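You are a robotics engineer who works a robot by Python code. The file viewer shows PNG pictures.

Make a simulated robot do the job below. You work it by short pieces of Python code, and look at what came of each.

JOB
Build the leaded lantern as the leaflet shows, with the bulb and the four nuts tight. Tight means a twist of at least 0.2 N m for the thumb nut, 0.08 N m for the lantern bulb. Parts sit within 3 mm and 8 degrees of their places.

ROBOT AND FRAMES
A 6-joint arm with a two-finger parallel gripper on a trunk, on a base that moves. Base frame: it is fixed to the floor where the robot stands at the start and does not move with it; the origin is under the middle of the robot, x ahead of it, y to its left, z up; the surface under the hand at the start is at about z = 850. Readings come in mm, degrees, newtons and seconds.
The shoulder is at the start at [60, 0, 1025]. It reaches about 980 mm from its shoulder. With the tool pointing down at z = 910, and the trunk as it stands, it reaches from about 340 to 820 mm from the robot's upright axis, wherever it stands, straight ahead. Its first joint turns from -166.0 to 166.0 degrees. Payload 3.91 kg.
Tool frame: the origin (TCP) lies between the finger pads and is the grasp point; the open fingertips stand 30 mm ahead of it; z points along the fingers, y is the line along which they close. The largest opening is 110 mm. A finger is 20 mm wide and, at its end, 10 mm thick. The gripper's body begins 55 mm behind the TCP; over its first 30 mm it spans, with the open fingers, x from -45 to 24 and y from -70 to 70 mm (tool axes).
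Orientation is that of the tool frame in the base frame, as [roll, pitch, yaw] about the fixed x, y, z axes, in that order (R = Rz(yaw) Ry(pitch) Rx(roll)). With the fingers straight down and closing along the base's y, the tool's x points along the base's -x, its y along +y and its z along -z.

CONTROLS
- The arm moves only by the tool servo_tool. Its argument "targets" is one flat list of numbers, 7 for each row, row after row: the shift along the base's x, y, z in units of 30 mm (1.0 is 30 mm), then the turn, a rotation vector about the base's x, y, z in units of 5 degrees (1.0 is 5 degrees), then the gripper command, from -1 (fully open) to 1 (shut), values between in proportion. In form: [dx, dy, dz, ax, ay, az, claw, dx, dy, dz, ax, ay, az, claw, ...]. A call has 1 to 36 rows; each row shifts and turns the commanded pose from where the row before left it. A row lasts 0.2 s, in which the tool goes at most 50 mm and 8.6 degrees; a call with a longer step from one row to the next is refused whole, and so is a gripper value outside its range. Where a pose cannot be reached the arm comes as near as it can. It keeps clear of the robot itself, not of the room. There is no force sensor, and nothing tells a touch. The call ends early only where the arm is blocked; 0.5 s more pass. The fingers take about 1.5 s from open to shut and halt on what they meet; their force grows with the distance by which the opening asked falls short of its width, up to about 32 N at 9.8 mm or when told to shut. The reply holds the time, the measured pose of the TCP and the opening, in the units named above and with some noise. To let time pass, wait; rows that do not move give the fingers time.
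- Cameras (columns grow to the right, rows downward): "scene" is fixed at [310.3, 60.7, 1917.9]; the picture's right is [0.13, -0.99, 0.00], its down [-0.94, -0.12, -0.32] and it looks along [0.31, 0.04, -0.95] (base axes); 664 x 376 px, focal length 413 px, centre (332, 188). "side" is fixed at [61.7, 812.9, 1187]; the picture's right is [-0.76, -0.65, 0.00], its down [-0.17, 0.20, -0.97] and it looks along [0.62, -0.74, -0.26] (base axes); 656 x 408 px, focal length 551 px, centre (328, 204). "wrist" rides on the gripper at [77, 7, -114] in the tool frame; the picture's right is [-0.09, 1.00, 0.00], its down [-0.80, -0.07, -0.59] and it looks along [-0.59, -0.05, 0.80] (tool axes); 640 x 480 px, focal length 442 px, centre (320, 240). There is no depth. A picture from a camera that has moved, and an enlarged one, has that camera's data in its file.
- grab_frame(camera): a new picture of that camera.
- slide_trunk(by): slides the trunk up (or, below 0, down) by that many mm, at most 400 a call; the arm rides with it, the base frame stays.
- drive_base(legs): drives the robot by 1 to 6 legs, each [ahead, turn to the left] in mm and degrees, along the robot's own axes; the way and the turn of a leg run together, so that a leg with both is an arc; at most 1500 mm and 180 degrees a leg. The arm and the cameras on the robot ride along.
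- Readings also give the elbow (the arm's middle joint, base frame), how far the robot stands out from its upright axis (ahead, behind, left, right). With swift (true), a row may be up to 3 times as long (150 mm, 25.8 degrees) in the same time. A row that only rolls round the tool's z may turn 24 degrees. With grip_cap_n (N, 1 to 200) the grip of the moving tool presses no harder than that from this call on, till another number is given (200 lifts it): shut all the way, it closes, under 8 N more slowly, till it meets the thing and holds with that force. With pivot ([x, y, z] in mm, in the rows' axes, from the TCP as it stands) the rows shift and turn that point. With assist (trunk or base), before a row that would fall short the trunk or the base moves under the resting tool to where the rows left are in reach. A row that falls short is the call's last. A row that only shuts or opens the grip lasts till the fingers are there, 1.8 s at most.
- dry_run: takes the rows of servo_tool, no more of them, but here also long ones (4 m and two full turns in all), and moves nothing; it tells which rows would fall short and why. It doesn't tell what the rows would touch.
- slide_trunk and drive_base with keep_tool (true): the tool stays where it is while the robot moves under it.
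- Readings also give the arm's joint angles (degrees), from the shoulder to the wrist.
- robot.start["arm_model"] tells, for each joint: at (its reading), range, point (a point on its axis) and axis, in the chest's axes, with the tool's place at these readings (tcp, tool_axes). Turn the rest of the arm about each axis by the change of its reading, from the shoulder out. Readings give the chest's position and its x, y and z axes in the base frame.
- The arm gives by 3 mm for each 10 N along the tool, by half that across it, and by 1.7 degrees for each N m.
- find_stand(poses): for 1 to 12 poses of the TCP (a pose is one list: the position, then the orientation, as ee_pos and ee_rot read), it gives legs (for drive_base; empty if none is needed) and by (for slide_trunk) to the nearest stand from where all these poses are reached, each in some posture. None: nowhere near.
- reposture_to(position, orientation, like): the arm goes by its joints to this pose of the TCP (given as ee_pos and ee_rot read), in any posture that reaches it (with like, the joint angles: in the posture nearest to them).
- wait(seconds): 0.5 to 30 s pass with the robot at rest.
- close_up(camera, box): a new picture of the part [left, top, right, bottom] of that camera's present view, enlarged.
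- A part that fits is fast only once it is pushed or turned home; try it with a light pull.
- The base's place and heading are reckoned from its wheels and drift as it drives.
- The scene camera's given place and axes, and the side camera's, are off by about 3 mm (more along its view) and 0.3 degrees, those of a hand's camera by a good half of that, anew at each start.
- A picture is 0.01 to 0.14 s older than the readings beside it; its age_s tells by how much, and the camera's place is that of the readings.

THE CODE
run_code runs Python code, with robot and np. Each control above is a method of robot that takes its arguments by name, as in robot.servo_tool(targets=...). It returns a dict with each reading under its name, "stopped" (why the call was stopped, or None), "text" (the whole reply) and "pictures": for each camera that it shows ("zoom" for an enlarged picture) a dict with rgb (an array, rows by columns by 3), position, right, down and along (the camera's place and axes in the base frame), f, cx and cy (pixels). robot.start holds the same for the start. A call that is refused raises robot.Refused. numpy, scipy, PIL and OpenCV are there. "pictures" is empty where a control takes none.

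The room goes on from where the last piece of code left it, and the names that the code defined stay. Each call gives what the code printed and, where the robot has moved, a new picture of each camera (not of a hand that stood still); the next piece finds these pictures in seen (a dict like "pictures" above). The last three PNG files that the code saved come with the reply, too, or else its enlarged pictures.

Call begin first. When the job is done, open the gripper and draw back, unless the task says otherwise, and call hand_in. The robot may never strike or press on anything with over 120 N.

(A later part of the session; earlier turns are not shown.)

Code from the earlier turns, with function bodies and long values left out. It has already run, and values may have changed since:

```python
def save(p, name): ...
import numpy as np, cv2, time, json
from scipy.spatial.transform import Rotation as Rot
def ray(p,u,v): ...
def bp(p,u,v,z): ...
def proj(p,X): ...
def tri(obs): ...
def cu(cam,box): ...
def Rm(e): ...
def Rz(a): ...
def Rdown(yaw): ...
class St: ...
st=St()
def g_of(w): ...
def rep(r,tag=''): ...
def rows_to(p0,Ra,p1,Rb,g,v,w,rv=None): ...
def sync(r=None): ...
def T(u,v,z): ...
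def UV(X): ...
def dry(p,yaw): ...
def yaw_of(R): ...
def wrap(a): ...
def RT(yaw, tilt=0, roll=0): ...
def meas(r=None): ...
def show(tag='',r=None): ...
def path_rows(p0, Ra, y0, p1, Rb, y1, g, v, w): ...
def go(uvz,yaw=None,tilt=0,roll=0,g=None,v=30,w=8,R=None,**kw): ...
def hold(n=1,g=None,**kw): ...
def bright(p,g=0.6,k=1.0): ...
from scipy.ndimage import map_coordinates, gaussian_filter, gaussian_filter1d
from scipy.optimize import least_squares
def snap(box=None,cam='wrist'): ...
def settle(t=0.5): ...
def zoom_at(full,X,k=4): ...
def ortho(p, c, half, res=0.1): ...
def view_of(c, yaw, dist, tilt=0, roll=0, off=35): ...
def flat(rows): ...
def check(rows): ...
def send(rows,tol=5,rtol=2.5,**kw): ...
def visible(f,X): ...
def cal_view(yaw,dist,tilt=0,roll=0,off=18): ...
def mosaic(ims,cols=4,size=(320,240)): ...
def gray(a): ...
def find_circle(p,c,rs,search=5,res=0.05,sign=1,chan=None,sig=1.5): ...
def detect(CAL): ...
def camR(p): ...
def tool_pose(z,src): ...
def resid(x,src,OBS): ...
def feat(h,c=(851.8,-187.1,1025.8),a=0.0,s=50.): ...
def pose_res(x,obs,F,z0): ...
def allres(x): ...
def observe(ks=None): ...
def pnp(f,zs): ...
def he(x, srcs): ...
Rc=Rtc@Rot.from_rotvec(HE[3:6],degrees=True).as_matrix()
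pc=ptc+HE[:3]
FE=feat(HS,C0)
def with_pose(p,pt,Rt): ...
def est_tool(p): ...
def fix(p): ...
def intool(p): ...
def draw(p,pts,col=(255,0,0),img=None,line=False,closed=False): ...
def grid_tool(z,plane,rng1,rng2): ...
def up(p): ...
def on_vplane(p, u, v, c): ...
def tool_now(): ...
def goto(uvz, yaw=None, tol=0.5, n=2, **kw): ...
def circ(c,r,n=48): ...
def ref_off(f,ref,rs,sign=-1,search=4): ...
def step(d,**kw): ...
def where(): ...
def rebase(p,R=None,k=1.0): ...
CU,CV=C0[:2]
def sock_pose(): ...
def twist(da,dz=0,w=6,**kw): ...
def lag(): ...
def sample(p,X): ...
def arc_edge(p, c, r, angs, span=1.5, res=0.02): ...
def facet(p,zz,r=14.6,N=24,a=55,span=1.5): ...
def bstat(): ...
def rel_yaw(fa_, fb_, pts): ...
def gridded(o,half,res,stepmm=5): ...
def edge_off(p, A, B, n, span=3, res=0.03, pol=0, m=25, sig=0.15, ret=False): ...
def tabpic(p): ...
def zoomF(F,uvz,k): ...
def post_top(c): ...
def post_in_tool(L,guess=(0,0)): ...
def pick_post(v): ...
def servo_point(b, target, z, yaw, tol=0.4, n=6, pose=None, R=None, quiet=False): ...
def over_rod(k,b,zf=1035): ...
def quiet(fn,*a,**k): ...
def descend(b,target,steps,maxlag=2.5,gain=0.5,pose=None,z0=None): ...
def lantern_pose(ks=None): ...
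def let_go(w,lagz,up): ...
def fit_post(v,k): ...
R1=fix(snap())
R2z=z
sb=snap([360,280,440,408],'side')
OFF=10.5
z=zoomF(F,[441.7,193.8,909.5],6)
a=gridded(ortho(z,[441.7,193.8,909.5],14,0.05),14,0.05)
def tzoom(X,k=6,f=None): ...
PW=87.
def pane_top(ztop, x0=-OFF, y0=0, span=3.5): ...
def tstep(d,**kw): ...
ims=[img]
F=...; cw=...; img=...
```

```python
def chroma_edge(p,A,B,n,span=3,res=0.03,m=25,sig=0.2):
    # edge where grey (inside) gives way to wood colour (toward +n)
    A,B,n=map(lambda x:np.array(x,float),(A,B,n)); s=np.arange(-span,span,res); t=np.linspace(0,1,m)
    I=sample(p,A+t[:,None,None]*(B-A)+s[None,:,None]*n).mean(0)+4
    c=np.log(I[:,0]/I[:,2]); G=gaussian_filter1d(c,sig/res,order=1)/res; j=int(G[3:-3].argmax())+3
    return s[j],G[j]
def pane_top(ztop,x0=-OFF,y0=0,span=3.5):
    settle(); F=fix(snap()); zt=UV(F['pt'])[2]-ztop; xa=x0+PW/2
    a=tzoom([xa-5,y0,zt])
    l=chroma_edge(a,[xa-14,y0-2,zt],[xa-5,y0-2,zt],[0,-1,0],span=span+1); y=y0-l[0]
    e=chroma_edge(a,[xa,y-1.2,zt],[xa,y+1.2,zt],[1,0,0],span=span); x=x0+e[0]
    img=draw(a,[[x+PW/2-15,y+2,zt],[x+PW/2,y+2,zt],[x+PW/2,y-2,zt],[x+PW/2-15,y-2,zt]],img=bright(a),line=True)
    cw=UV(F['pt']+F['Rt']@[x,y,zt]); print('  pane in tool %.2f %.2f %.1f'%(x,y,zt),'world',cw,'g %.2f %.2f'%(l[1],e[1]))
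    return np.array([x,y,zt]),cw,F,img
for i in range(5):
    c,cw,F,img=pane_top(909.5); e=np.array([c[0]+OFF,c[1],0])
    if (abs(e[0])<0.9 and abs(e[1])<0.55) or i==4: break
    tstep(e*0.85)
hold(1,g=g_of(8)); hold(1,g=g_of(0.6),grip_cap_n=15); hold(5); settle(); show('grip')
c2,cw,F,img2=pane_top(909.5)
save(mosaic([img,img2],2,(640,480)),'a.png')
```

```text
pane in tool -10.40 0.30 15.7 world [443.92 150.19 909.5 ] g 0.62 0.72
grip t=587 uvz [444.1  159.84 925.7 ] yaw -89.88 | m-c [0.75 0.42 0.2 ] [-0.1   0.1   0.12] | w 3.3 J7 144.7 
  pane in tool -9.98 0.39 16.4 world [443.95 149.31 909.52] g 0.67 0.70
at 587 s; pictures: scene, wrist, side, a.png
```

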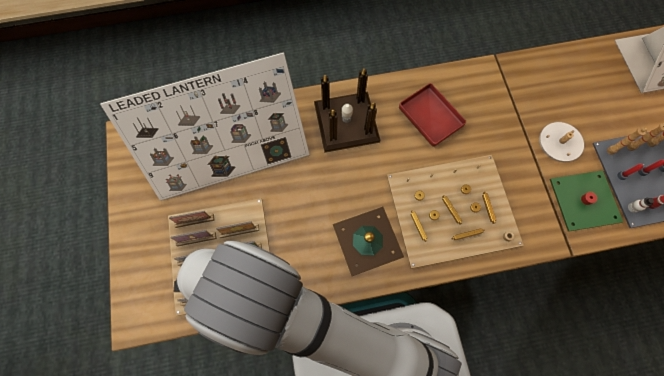

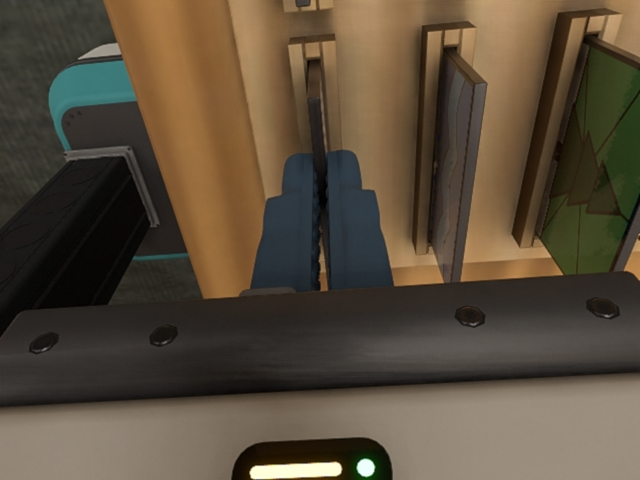

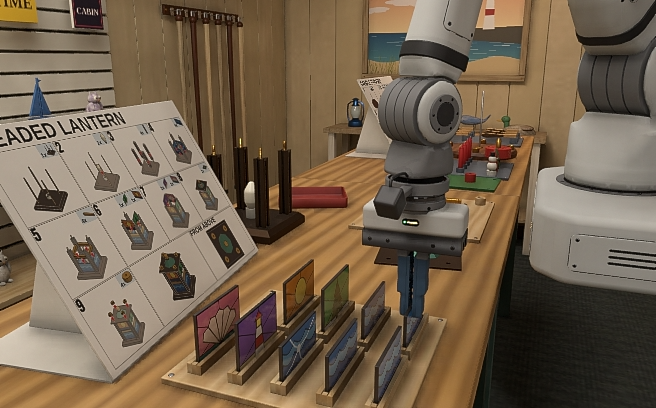

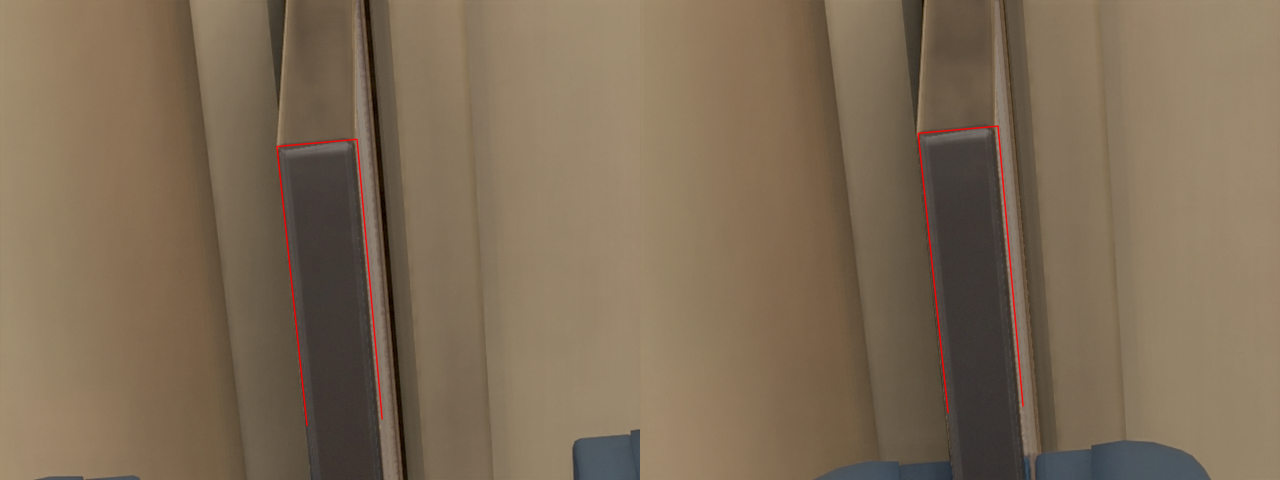

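```python
def lift(z,v=20):
    u=UV(st.pos); go([u[0],u[1],u[2]+18],v=6); go([u[0],u[1],z],v=v)
lift(1040); go([520,250,1060],22); settle(); show()
b=snap(cam='side'); z=zoom_at(b,meas()[0]+[0,0,-35]-st.R@[10,0,0],3.6); save(cv2.resize(bright(z,.8),None,fx=1.5,fy=1.5,interpolation=cv2.INTER_CUBIC),'a.png'); zs1=z
zt=16.0
a=tzoom([33,0,zt+30],4); img=draw(a,[[33.4-15,2,zt],[33.4,2,zt],[33.4,2,zt+52],[33.4,-2,zt+52],[33.4,-2,zt],[33.4-15,-2,zt]],img=bright(a),line=True); save(cv2.resize(img,None,fx=1.5,fy=1.5),'b.png')
```

```text
t=593 uvz [ 520.55  251.72 1059.8 ] yaw 22.02 | m-c [ 0.55  1.72 -0.2 ] [-0.09 -0.04  0.02] | w 3.3 J7 31.9
at 593 s; pictures: scene, wrist, side, a.png, b.png
```

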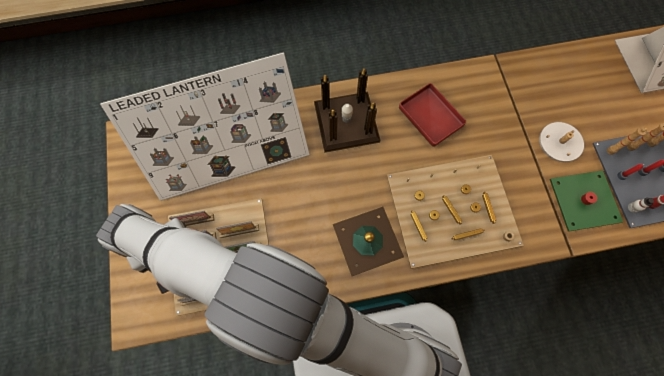

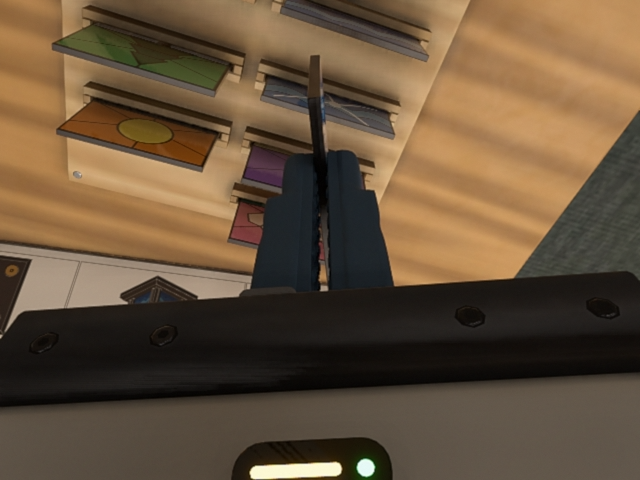

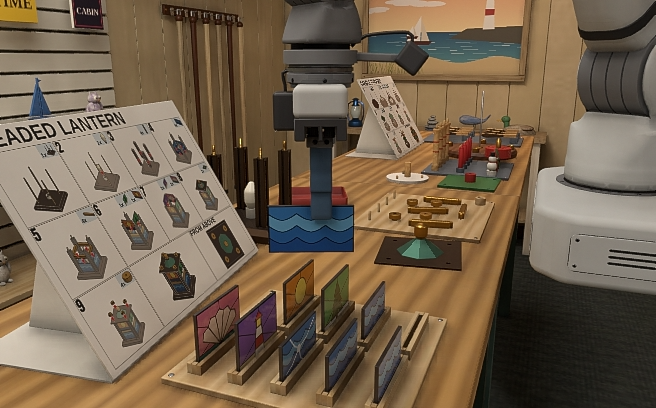

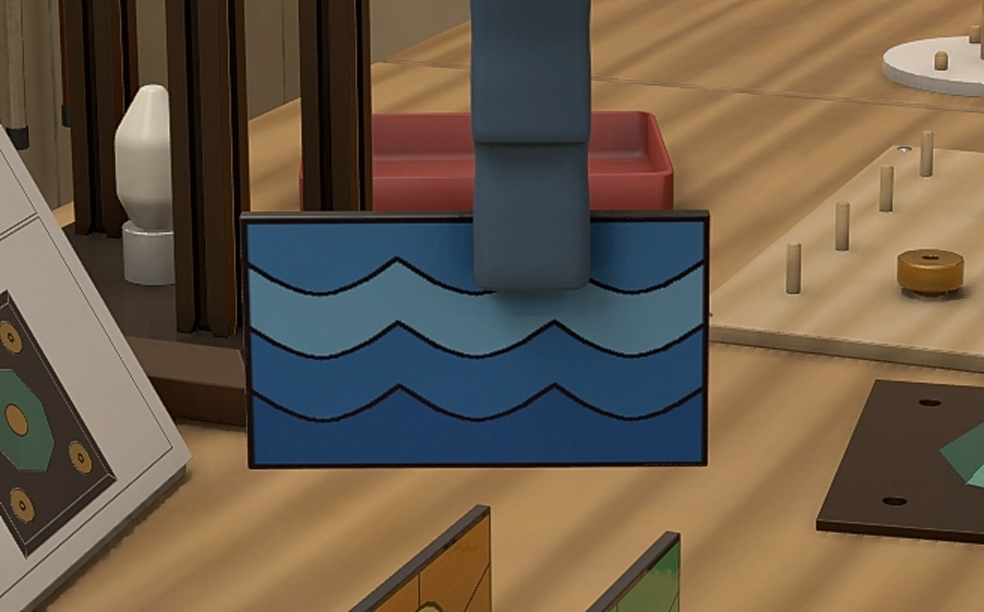

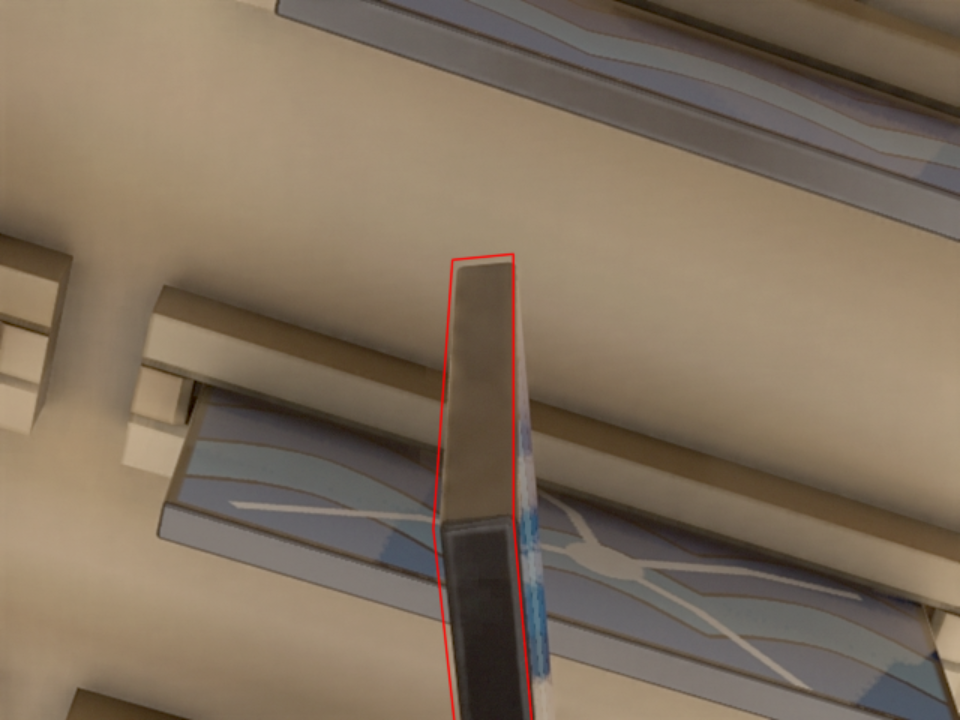

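```python
SIDE={'back':((CU+50,CV),90),'front':((CU-50,CV),90),'left':((CU,CV+50),0),'right':((CU,CV-50),0)}
def over_side(side,b,zs=(1036,1013)):
    c,yaw=SIDE[side]; tp=np.array([c[0],c[1],zs[0]])-UV(RT(yaw)@b)
    go([tp[0],tp[1],max(tp[2]+12,UV(st.pos)[2])],yaw); go(tp,yaw,v=15); p,R,F=lantern_pose(); rebase(p,R,0.8)
    tp[2]+=zs[1]-zs[0]; go(tp,yaw,v=8)
    return servo_point(b,c,zs[1],yaw,tol=0.45)
b=np.array([-10.3,0.15,66.0])
go([600,100,1130],60); go([760,-190,1130],90)
p,R,F=over_side('back',b)
z=zoomF(F,[CU+50,CV-44,1010],5); save(bright(z),'a.png')
sb=snap([190,120,320,220],'side'); save(cv2.resize(bright(sb,.7),None,fx=1.5,fy=1.5),'c.png')
```

```text
pnp ['FR'] res 0.00 true [ 902.13 -198.51 1100.86] read [ 901.29 -198.33 1100.88] true-cmd [ 1.05  1.17 -1.14] [ 0.03 -0.19  0.1 ]
  pnp ['NR', 'FR'] res 0.01 true [ 900.43 -200.38 1078.61] read [ 900.42 -200.42 1078.32] true-cmd [-0.65 -0.7  -0.39] [ 0.04 -0.13  0.08]
   point [ 900.42 -190.03 1012.62] err [-0.51 -0.65 -0.38]
  pnp ['NR', 'FR'] res 0.01 true [ 900.97 -199.33 1078.92] read [ 900.13 -198.9  1077.86] true-cmd [-0.55 -0.19 -0.41] [ 0.05 -0.12  0.07]
   point [ 900.95 -188.96 1012.93] err [ 0.02  0.42 -0.07]
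at 603 s; pictures: scene, wrist, side, a.png, c.png
```

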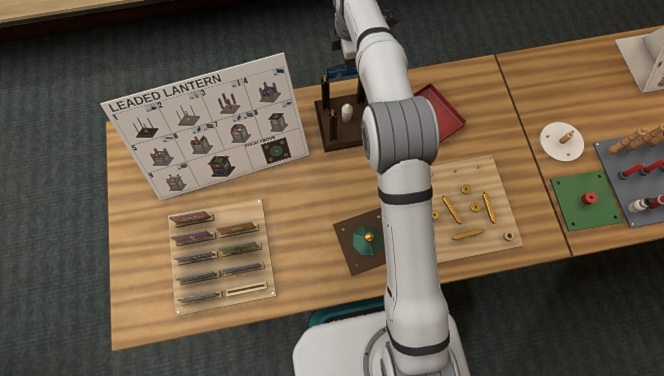

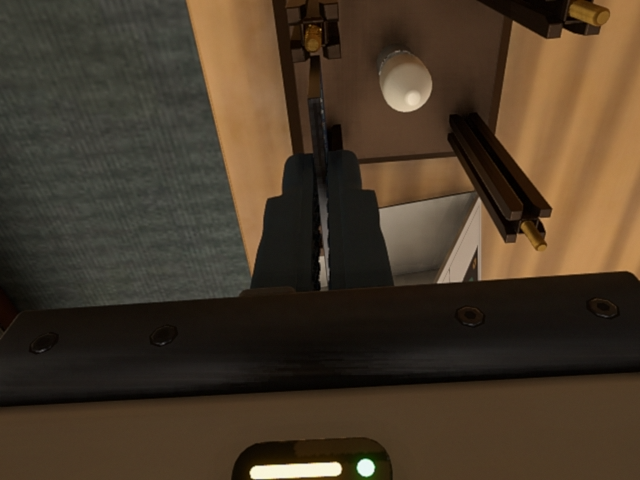

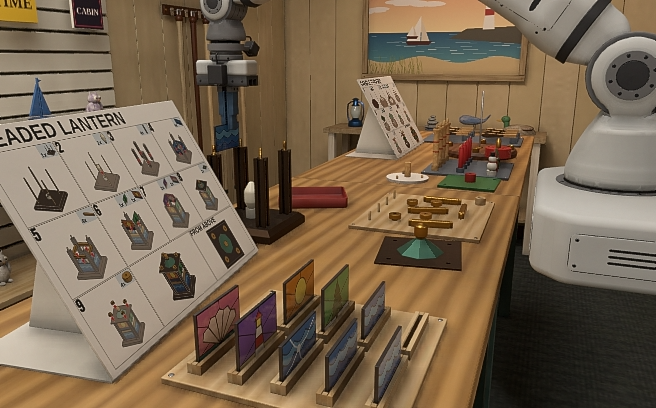

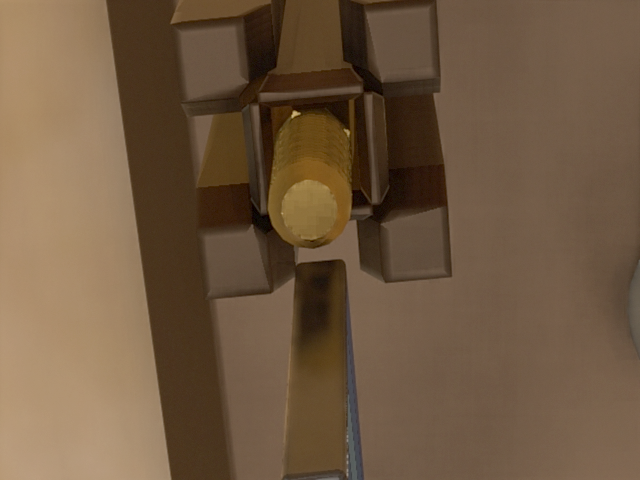

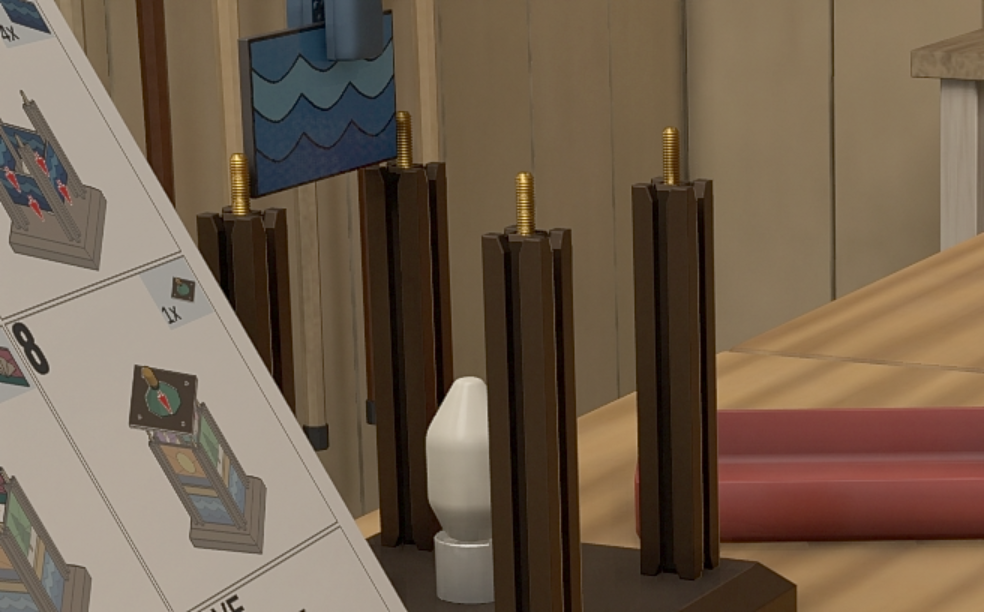

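```python
def descend(b,target,steps,maxlag=2.5,gain=0.4,pose=None,z0=None,cap=1.2,verbose=True):
    pose=pose or lantern_pose
    p,Rt,F=quiet(pose); off=p[2]-st.pos[2] if z0 is None else z0; cum=np.zeros(2)
    for dz in steps:
        X=p+UV(Rt@b); e=(np.array(target[:2])-X[:2]); e=np.where(np.abs(e)>0.4,e*gain,0)
        e=np.clip(cum+e,-cap,cap)-cum; cum+=e
        n=int(np.ceil(abs(dz)/5)); send([list(T(e[0]/n,e[1]/n,-dz/n)/30)+[0,0,0,st.g]]*n,tol=9)
        p,Rt,F=quiet(pose); X=p+UV(Rt@b); lagz=p[2]-st.pos[2]-off
        if verbose: print('   z %.1f'%X[2],'err',X[:2]-np.array(target[:2]),'lag %.1f'%lagz,'true-cmd',(p-UV(st.pos))[:2],'rot',UV(Rot.from_matrix(Rt@st.R.T).as_rotvec(degrees=True)),st.nobs)
        if lagz>maxlag: print('   resistance'); return False,p,Rt,F
    return True,p,Rt,F
def pane_view(b,H,k=4):
    zt=b[2]-H; x=b[0]+PW/2; y=b[1]
    a=tzoom([x,0,zt+H*0.55],k); return draw(a,[[x-15,y+1.85,zt],[x,y+1.85,zt],[x,y+1.85,zt+H],[x,y-1.85,zt+H],[x,y-1.85,zt],[x-15,y-1.85,zt]],img=bright(a),line=True)
c=SIDE['back'][0]
ok,p,R,F=descend(b,c,[4,4,4,6,10,15],z0=-0.4,maxlag=2.2)
save(pane_view(b,50),'a.png')
sb=snap([190,120,320,220],'side'); save(cv2.resize(bright(sb,.7),None,fx=1.5,fy=1.5),'c.png')
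```

```text
z 1009.5 err [-0.66  0.63] lag 0.6 true-cmd [-1.2   0.21] rot [ 0.04 -0.1   0.08] 2
   z 1005.1 err [-0.25  0.1 ] lag 0.1 true-cmd [-1.08 -0.07] rot [ 0.03 -0.13  0.11] 0
   z 1001.5 err [-0.17  1.  ] lag 0.6 true-cmd [-0.97  0.86] rot [ 0.   -0.11  0.16] 0
   z 994.9 err [ 0.35 -0.92] lag -0.1 true-cmd [-0.53 -0.64] rot [-0.   -0.17  0.11] 0
   z 985.7 err [0.35 0.08] lag 0.7 true-cmd [-0.47 -0.05] rot [ 0.03 -0.13  0.15] 0
   z 970.0 err [-0.5  -1.07] lag 0.1 true-cmd [-1.34 -1.21] rot [ 0.04 -0.14  0.16] 0
at 611 s; pictures: scene, wrist, side, a.png, c.png
```

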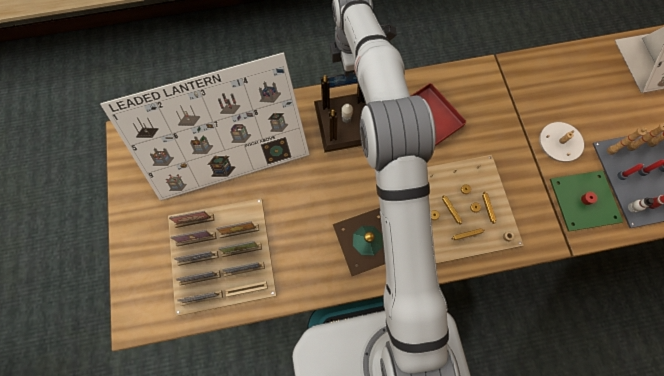

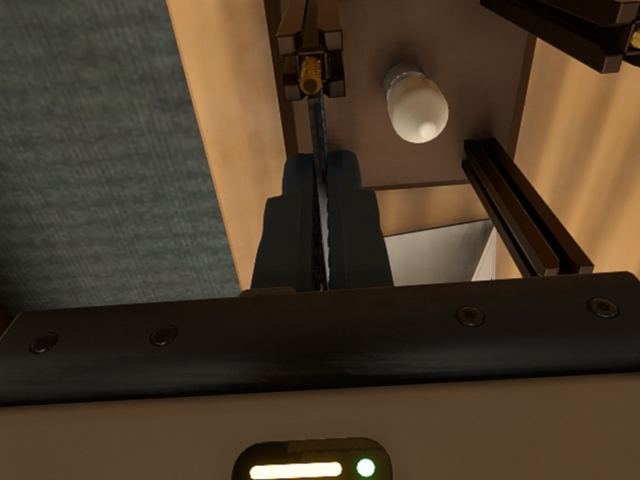

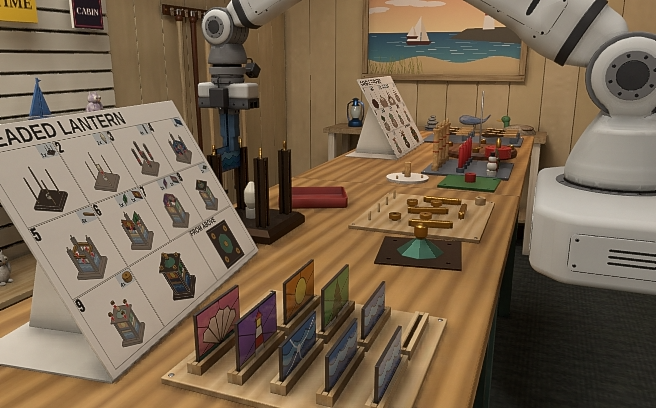

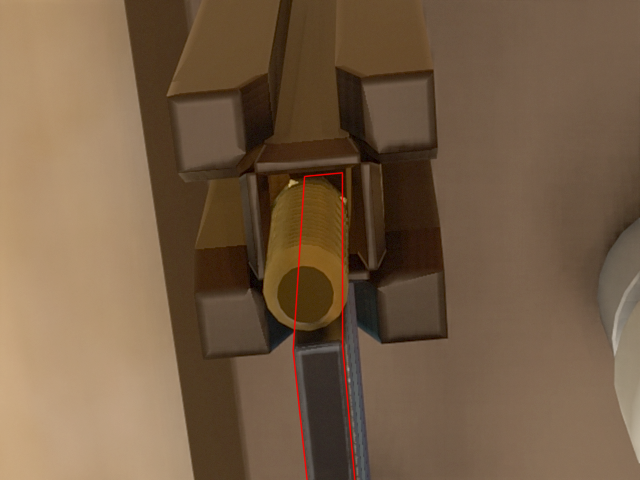

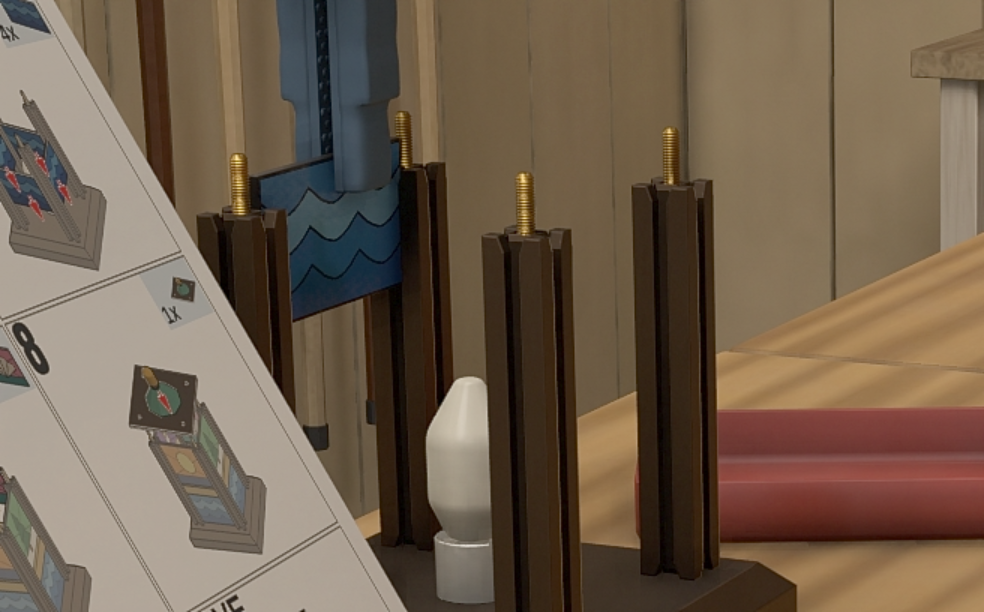

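```python
def lantern_pose(ks=None):
    settle(); f=snap(); F=fix(f)
    zs={k:with_pose(zoom_at(F,T(*X),6),F['pt'],F['Rt']) for k,X in FE.items() if (ks is None or k in ks) and 8<proj(F,T(*X))[0]<632 and 8<proj(F,T(*X))[1]<275 and (T(*X)-F['position'])@F['along']>45}
    obs=[]
    for k,z in zs.items():
        X,r,sc,vis=find_circle(z,FE[k],[1.95,2.0,2.05],search=2.5)
        if sc<=0.0145: X,r,sc,vis=find_circle(z,FE[k],[1.95,2.0,2.05],search=2.5,sign=-1)
        if sc>0.0145: obs.append((0,k,z,proj(z,T(*X)),sc,r))
    def res(x): return np.r_[pose_res(x,obs,FE,F)/0.03,x[:3]/0.5,x[3:]/0.08]
    s=least_squares(res,np.zeros(6),loss='soft_l1',f_scale=2)
    R=Rot.from_rotvec(s.x[3:6],degrees=True).as_matrix()@camR(F); p=F['position']+s.x[:3]
    Rt=R@Rc.T; pt=p-Rt@pc; st.nobs=len(obs)
    print('  pnp',[o[1] for o in obs],'res %.2f'%(np.abs(s.fun[:-6]*0.03).max() if obs else -1),'true',UV(pt),'read',UV(F['pt']),'true-cmd',UV(pt-st.pos),UV(Rot.from_matrix(Rt@st.R.T).as_rotvec(degrees=True)))
    return UV(pt),Rt,with_pose(f,pt,Rt)
ok,p,R,F=descend(b,c,[20,20,20,10,10,8],z0=-0.3,maxlag=2.5,gain=0.3,cap=0.8)
if ok:
    zf=(p+UV(R@b))[2]; z0=p[2]-st.pos[2]
    ok,p,R,F=descend(b,c,[zf-878,1.5,1.5,1.5,1.5,1.5],z0=z0,maxlag=2.2,gain=0)
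sb=snap([190,120,320,240],'side'); save(cv2.resize(bright(sb,.7),None,fx=1.5,fy=1.5),'c.png')
```

```text
z 950.8 err [ 0.32 -0.39] lag 0.8 true-cmd [-0.53 -0.66] rot [ 0.03 -0.15  0.15] 1
   z 931.2 err [-0.06 -0.25] lag 1.1 true-cmd [-0.84 -0.51] rot [ 0.02 -0.09  0.15] 1
   z 910.3 err [ 0.14 -1.09] lag 0.3 true-cmd [-0.67 -1.4 ] rot [ 0.06 -0.11  0.12] 0
   z 900.6 err [-0.69 -0.95] lag 0.6 true-cmd [-1.5  -1.61] rot [ 0.08 -0.11  0.12] 0
   z 890.0 err [1.7  0.79] lag -0.0 true-cmd [ 0.65 -0.07] rot [ 0.01 -0.14  0.13] 0
   z 882.2 err [0.14 1.51] lag 0.2 true-cmd [-0.36  0.9 ] rot [-0.   -0.11  0.15] 0
   z 877.8 err [-0.69  0.21] lag -0.2 true-cmd [-1.23 -0.45] rot [ 0.04 -0.15  0.14] 0
   z 878.1 err [-0.25 -0.71] lag 1.5 true-cmd [-0.9  -1.39] rot [ 0.05 -0.23  0.08] 0
   z 878.1 err [-0.21 -0.64] lag 3.1 true-cmd [-0.78 -1.38] rot [ 0.11 -0.16  0.09] 0
   resistance
at 623 s; pictures: scene, wrist, side, c.png
```

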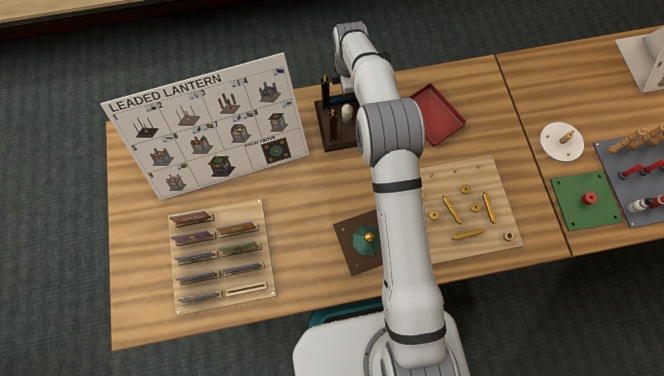

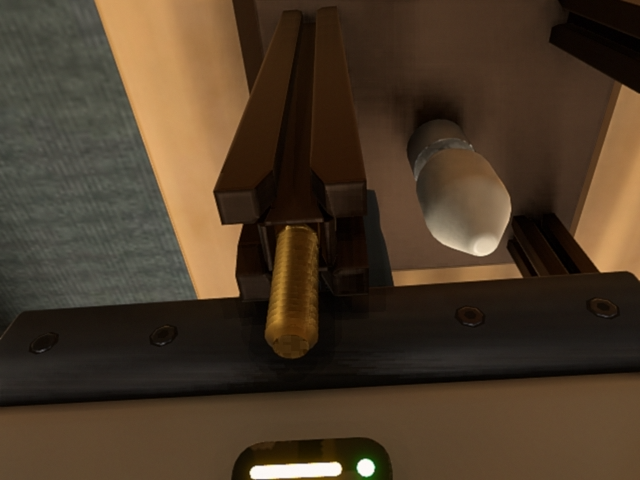

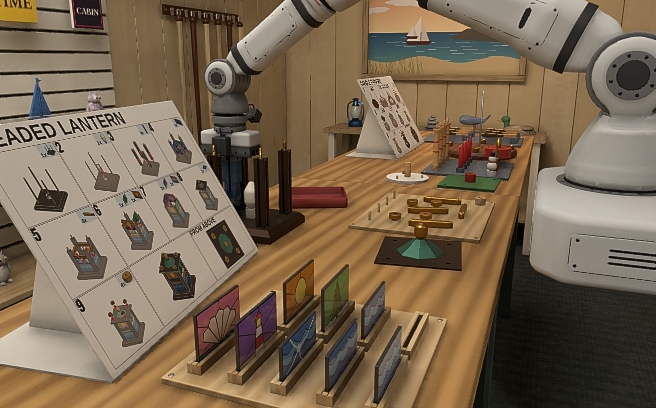

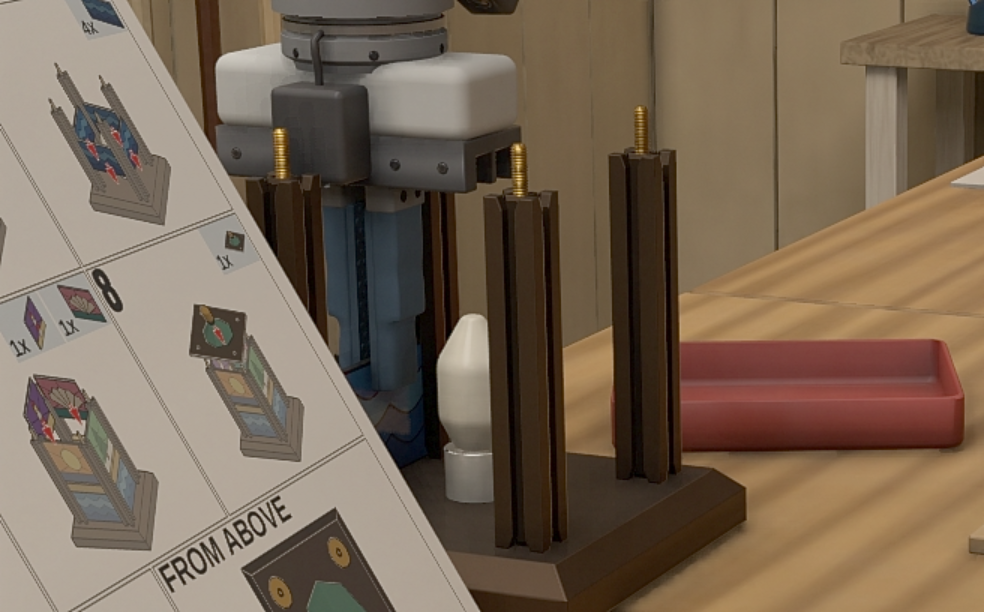

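```python
pt,Rt=zs1['tp'],zs1['tR']
def on_plane(p,u,v,P,n):
    o,d=ray(p,u,v); return o+d*((P-o)@n)/(d@n)
for u,v in [(241,218),(710,216),(248,468),(707,466)]:
    print(Rt.T@(on_plane(zs1,u/1.5,v/1.5,pt+Rt@[0,2,0],Rt[:,1])-pt))
let_go(16,3.1,1110)
go([800,-189,1110],0,g=g_of(70)); p,R,F=lantern_pose(); rebase(p,R,0.7)
z=zoomF(F,[CU+48,CV,900],4); save(cv2.resize(draw(z,[T(CU+48,CV+a,h) for a,h in ((40,876),(-40,876),(-40,926),(40,926))],img=bright(z,.55),line=True,closed=True),None,fx=1.5,fy=1.5),'a.png')
```

```text
[-56.42   2.    17.44]
[30.73  2.   17.28]
[-56.49   2.    66.67]
[30.77  2.   66.58]
  pnp ['NL', 'NR'] res 0.00 true [ 798.45 -188.41 1109.31] read [ 798.59 -188.97 1109.31] true-cmd [-1.55  0.59 -0.69] [-0.16 -0.14  0.12]
at 632 s; pictures: scene, wrist, side, a.png
```

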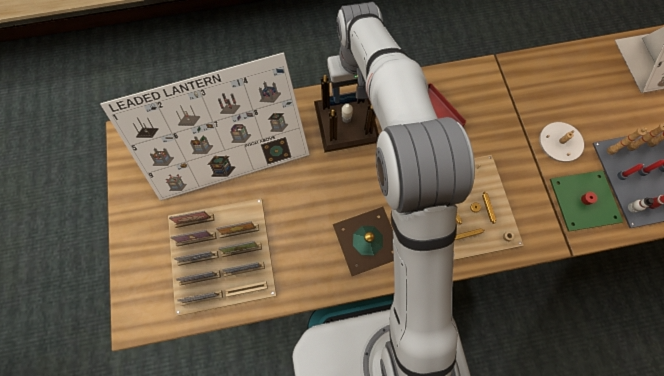

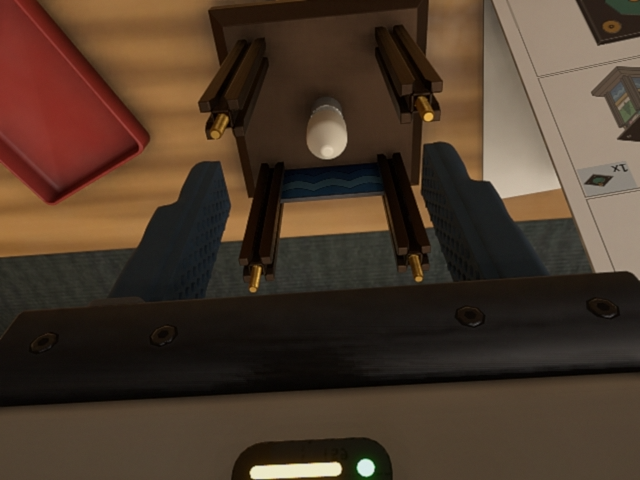

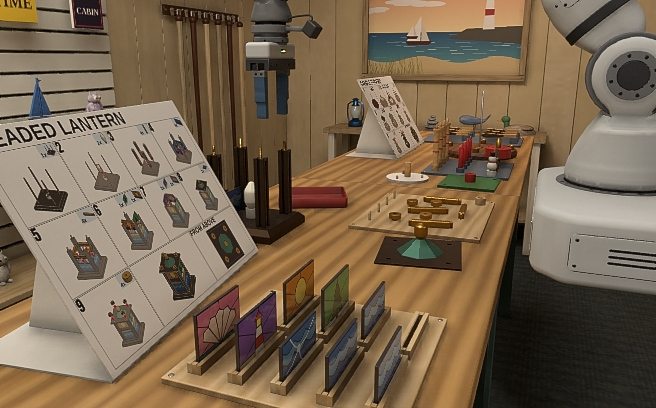

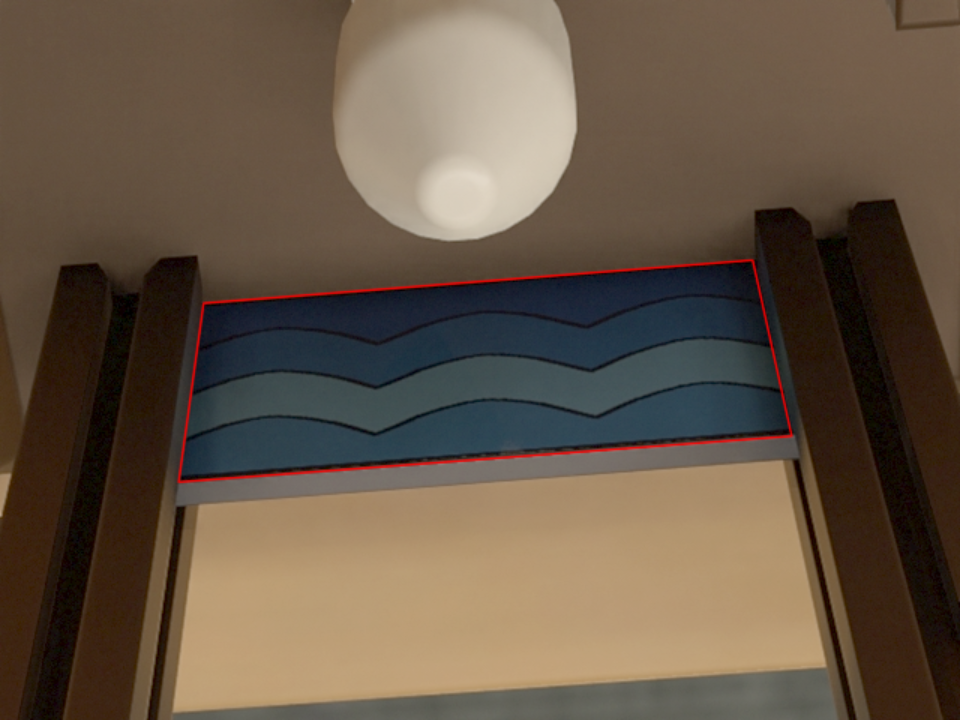

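```python
def pick_pane(U,V,yaw,H):
    ztop=857.8+H; sg=1 if yaw<0 else -1
    go([700,-150,1130],st.yaw); go([560,V-40,1080],yaw*0.5,g=g_of(22)); go([U,V+sg*OFF,1010],yaw)
    go([U,V+sg*OFF,ztop+45],yaw,v=15)
    c,cw,F,img=pane_top(ztop); rebase(UV(F['pt']),F['Rt'],0.7)
    assert abs(cw[0]-U)<3.5 and abs(cw[1]-V)<3
    go([cw[0],cw[1]+sg*OFF,ztop+16.5],yaw,v=8); zs=[]
    for i in range(5):
        c,cw,F,img=pane_top(ztop); e=np.array([c[0]+OFF,c[1],0])
        if (abs(e[0])<0.9 and abs(e[1])<0.6) or i==4: break
        tstep(e*0.8)
    assert abs(e[0])<1.6 and abs(e[1])<1.3
    hold(1,g=g_of(8)); hold(1,g=g_of(0.6),grip_cap_n=15); hold(5); settle(); w=st.last['gripper_width']; print('  width',w); assert 2<w<5
    zt=(c[2]+UV(fix(snap())['pt'])[2]-ztop)/2
    lift(1000); settle()
    a=tzoom([33-5,0,zt]); l=chroma_edge(a,[33-12,-2,zt],[33-4,-2,zt],[0,-1,0],span=1.5); e=chroma_edge(a,[33,-1.2,zt],[33,1.2,zt],[1,0,0],span=3)
    b=np.array([33+e[0]-PW/2,0.1,zt+H]); print('  b',b,'y',-l[0],'g',e[1])
    return b,pane_view(b,H)
def place_pane(side,b,zseat,H,wopen=16):
    c,yaw=SIDE[side]; u=UV(st.pos); zc=max(1130,1045+b[2])
    go([u[0],u[1],zc]); go([620,60,zc],(st.yaw+yaw)/2); go([760,-190,zc],yaw)
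    p,R,F=quiet(over_side,side,b); X=p+UV(R@b); print('  over',X-[*c,1013],st.nobs); assert np.abs(X[:2]-c).max()<0.9 and st.nobs>=1
    z0=np.clip(p[2]-st.pos[2],-1.5,1.5)*0.6
    ok,p,R,F=descend(b,c,[4,4,4,6,10],z0=z0,maxlag=2.4); assert ok
    img=pane_view(b,H)
    zf=(p+UV(R@b))[2]; d=zf-(zseat+8); n=int(np.ceil(d/20))
    ok,p,R,F=descend(b,c,[d/n]*n,z0=z0,maxlag=3.0,gain=0.3,cap=0.8); assert ok
    zf=(p+UV(R@b))[2]; z0=(z0+p[2]-st.pos[2])/2
    ok,p,R,F=descend(b,c,[zf-zseat-2,1.5,1.5,1.5,1.5,1.5,1.5],z0=z0,maxlag=2.3,gain=0); zf=(p+UV(R@b))[2]
    assert not ok and abs(zf-zseat)<2.2
    let_go(wopen,p[2]-st.pos[2]-z0,1110); return img
b,img=pick_pane(493,150,90,50); save(img,'a.png')
```

```text
pane in tool -11.33 0.99 44.3 world [492.58 150.07 907.81] g 0.78 1.07
  pane in tool -10.49 0.15 17.1 world [492.94 150.5  907.82] g 0.68 1.14
  width 2.9
  b [-10.2    0.1   66.82] y 0.32999999999999896 g 1.2078354
at 647 s; pictures: scene, wrist, side, a.png
```

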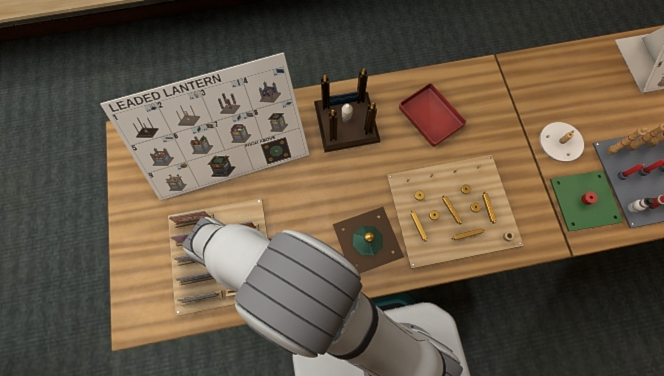

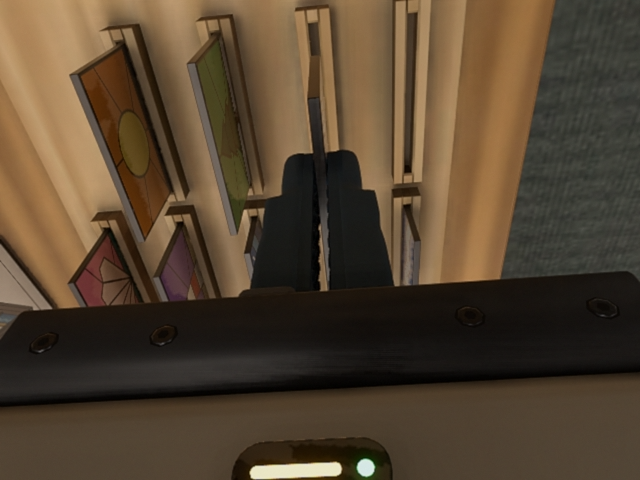

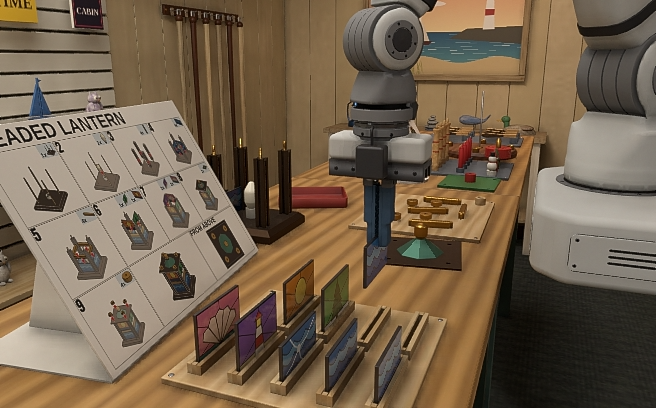

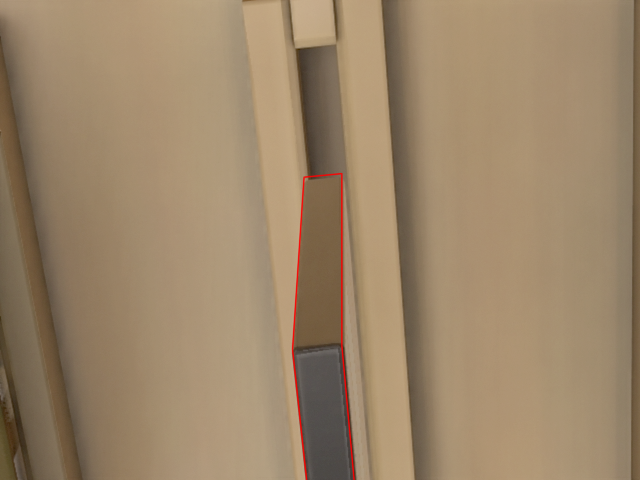

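```python
img=place_pane('left',b,876,50); save(img,'a.png')
sb=snap([190,120,320,240],'side'); save(cv2.resize(bright(sb,.7),None,fx=1.5,fy=1.5),'c.png')
```

```text
over [-0.09 -0.43  0.4 ] 3
   z 1008.9 err [ 0.28 -0.37] lag -0.1 true-cmd [-0.07  0.39] rot [-0.11  0.21 -0.27] 2
   z 1005.5 err [-0.37 -0.16] lag 0.4 true-cmd [-0.73  0.63] rot [-0.13  0.2  -0.29] 2
   z 1001.2 err [-0.02 -0.06] lag 0.1 true-cmd [-0.4   0.65] rot [-0.07  0.18 -0.28] 2
   z 995.0 err [0.67 0.02] lag -0.1 true-cmd [0.28 0.76] rot [-0.1   0.18 -0.28] 2
   z 985.2 err [-0.95  0.41] lag 0.1 true-cmd [-1.04  1.2 ] rot [-0.14  0.2  -0.3 ] 1
   z 968.3 err [ 0.63 -0.6 ] lag 0.1 true-cmd [0.35 0.18] rot [-0.12  0.27 -0.29] 1
   z 951.8 err [ 0.63 -0.43] lag 0.4 true-cmd [0.44 0.13] rot [-0.09  0.19 -0.3 ] 0
   z 934.5 err [-1.25  0.64] lag -0.0 true-cmd [-1.23  1.1 ] rot [-0.12  0.2  -0.27] 0
   z 916.4 err [0.85 0.15] lag -1.2 true-cmd [0.5  0.83] rot [-0.14  0.21 -0.28] 0
   z 900.7 err [0.87 0.37] lag -0.0 true-cmd [0.77 1.08] rot [-0.17  0.2  -0.27] 0
   z 883.4 err [-0.23  0.4 ] lag -0.4 true-cmd [-0.09  1.06] rot [-0.12  0.19 -0.29] 0
   z 878.8 err [ 0.07 -0.2 ] lag 0.6 true-cmd [0.21 0.48] rot [-0.14  0.18 -0.27] 0
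   z 877.7 err [ 0.13 -0.16] lag 1.0 true-cmd [0.28 0.55] rot [-0.16  0.2  -0.29] 0
   z 876.3 err [0.03 0.24] lag 1.1 true-cmd [0.19 0.9 ] rot [-0.11  0.21 -0.31] 0
   z 875.5 err [-0.62  0.47] lag 1.8 true-cmd [-0.48  1.12] rot [-0.12  0.18 -0.27] 0
   z 875.4 err [-1.05  0.57] lag 3.2 true-cmd [-0.83  1.24] rot [-0.13  0.25 -0.27] 0
   resistance
at 686 s; pictures: scene, wrist, side, a.png, c.png
```

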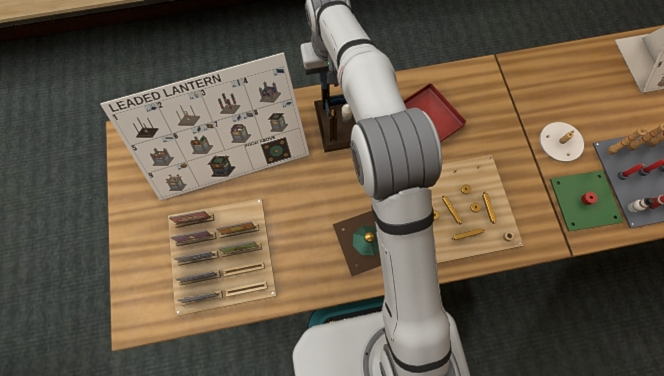

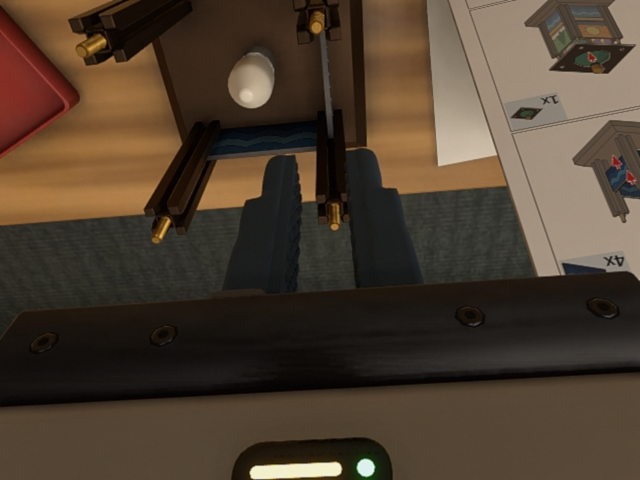

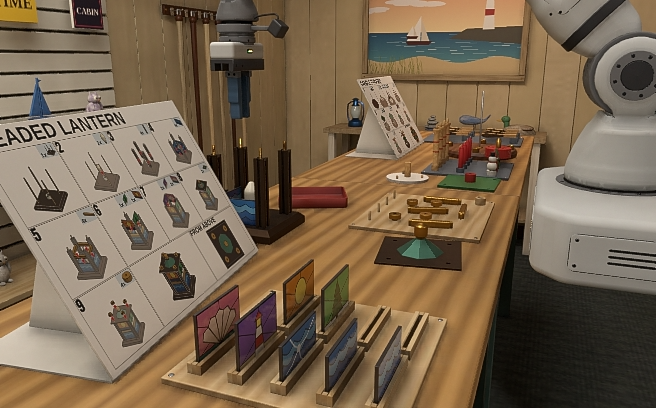

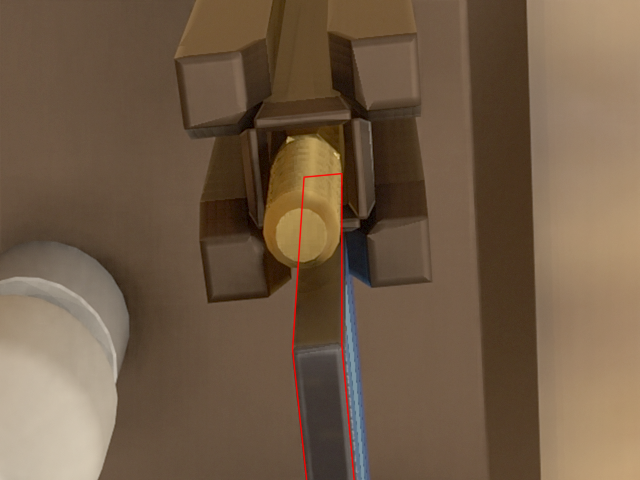

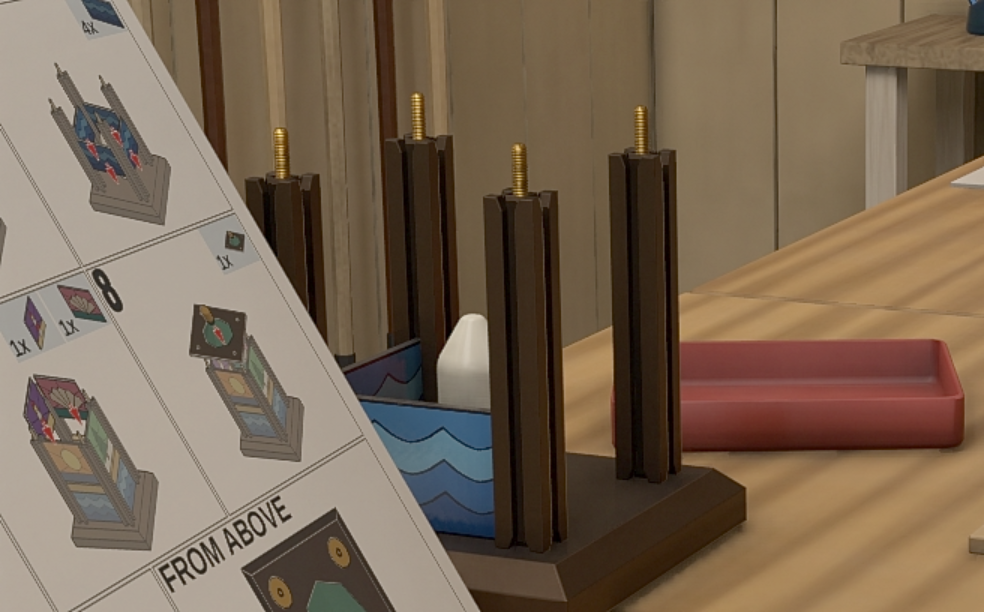

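```python
b,img0=pick_pane(443,262.2,-90,50); assert abs(b[0]+OFF)<1.6
img=place_pane('right',b,876,50); save(np.hstack([img0,img]),'a.png')
sb=snap([190,120,320,240],'side'); save(cv2.resize(bright(sb,.7),None,fx=1.5,fy=1.5),'c.png')
```

```text
pane in tool -12.02 0.30 43.1 world [443.72 261.62 907.84] g 0.71 0.81
  pane in tool -9.95 -0.27 17.8 world [443.16 261.92 907.75] g 0.71 0.80
  width 3.1
  b [-10.02   0.1   67.91] y 0.359999999999999 g 0.9553104
  over [-0.19 -0.11 -0.13] 3
   z 1009.3 err [-0.7   1.05] lag 0.4 true-cmd [-0.67 -0.06] rot [-0.11 -0.16 -0.04] 3
   z 1004.9 err [-0.37  0.78] lag -0.1 true-cmd [-0.59  0.05] rot [-0.08 -0.13 -0.03] 3
   z 1001.0 err [-0.29 -0.52] lag 0.1 true-cmd [-0.52 -0.88] rot [-0.13 -0.14 -0.04] 3
   z 994.7 err [-0.04 -0.32] lag -0.2 true-cmd [-0.29 -0.86] rot [-0.15 -0.16 -0.03] 3
   z 985.0 err [ 0.37 -0.28] lag 0.0 true-cmd [ 0.15 -0.89] rot [-0.1  -0.13 -0.01] 1
   z 967.4 err [-0.3   0.52] lag -0.7 true-cmd [-0.37 -0.11] rot [-0.07 -0.14 -0.04] 0
   z 950.7 err [-0.19 -0.84] lag -0.6 true-cmd [-0.29 -1.23] rot [-0.14 -0.16 -0.01] 1
   z 935.0 err [0.42 0.2 ] lag 0.5 true-cmd [ 0.28 -0.48] rot [-0.11 -0.2  -0.02] 1
   z 917.3 err [1.   1.38] lag -0.4 true-cmd [0.97 0.71] rot [-0.12 -0.21 -0.01] 0
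   z 901.6 err [ 0.47 -0.08] lag 0.8 true-cmd [ 0.75 -0.35] rot [-0.11 -0.2  -0.05] 0
   z 883.9 err [-0.11  0.24] lag -0.1 true-cmd [ 0.26 -0.08] rot [-0.07 -0.25 -0.02] 0
   z 878.0 err [-0.38 -0.71] lag 0.0 true-cmd [ 0.13 -1.05] rot [-0.04 -0.12 -0.04] 0
   z 875.8 err [-0.48 -0.87] lag -0.7 true-cmd [ 0.02 -1.17] rot [-0.08 -0.13 -0.03] 0
   z 875.4 err [-0.45 -1.02] lag 0.4 true-cmd [ 0.14 -1.32] rot [-0.08 -0.06 -0.04] 0
   z 875.1 err [ 0.11 -0.08] lag 1.6 true-cmd [ 0.93 -0.19] rot [-0.25  0.13  0.05] 0
   z 875.0 err [ 0.26 -0.12] lag 3.0 true-cmd [ 1.08 -0.32] rot [-0.18  0.14  0.04] 0
   resistance
at 745 s; pictures: scene, wrist, side, a.png, c.png
```

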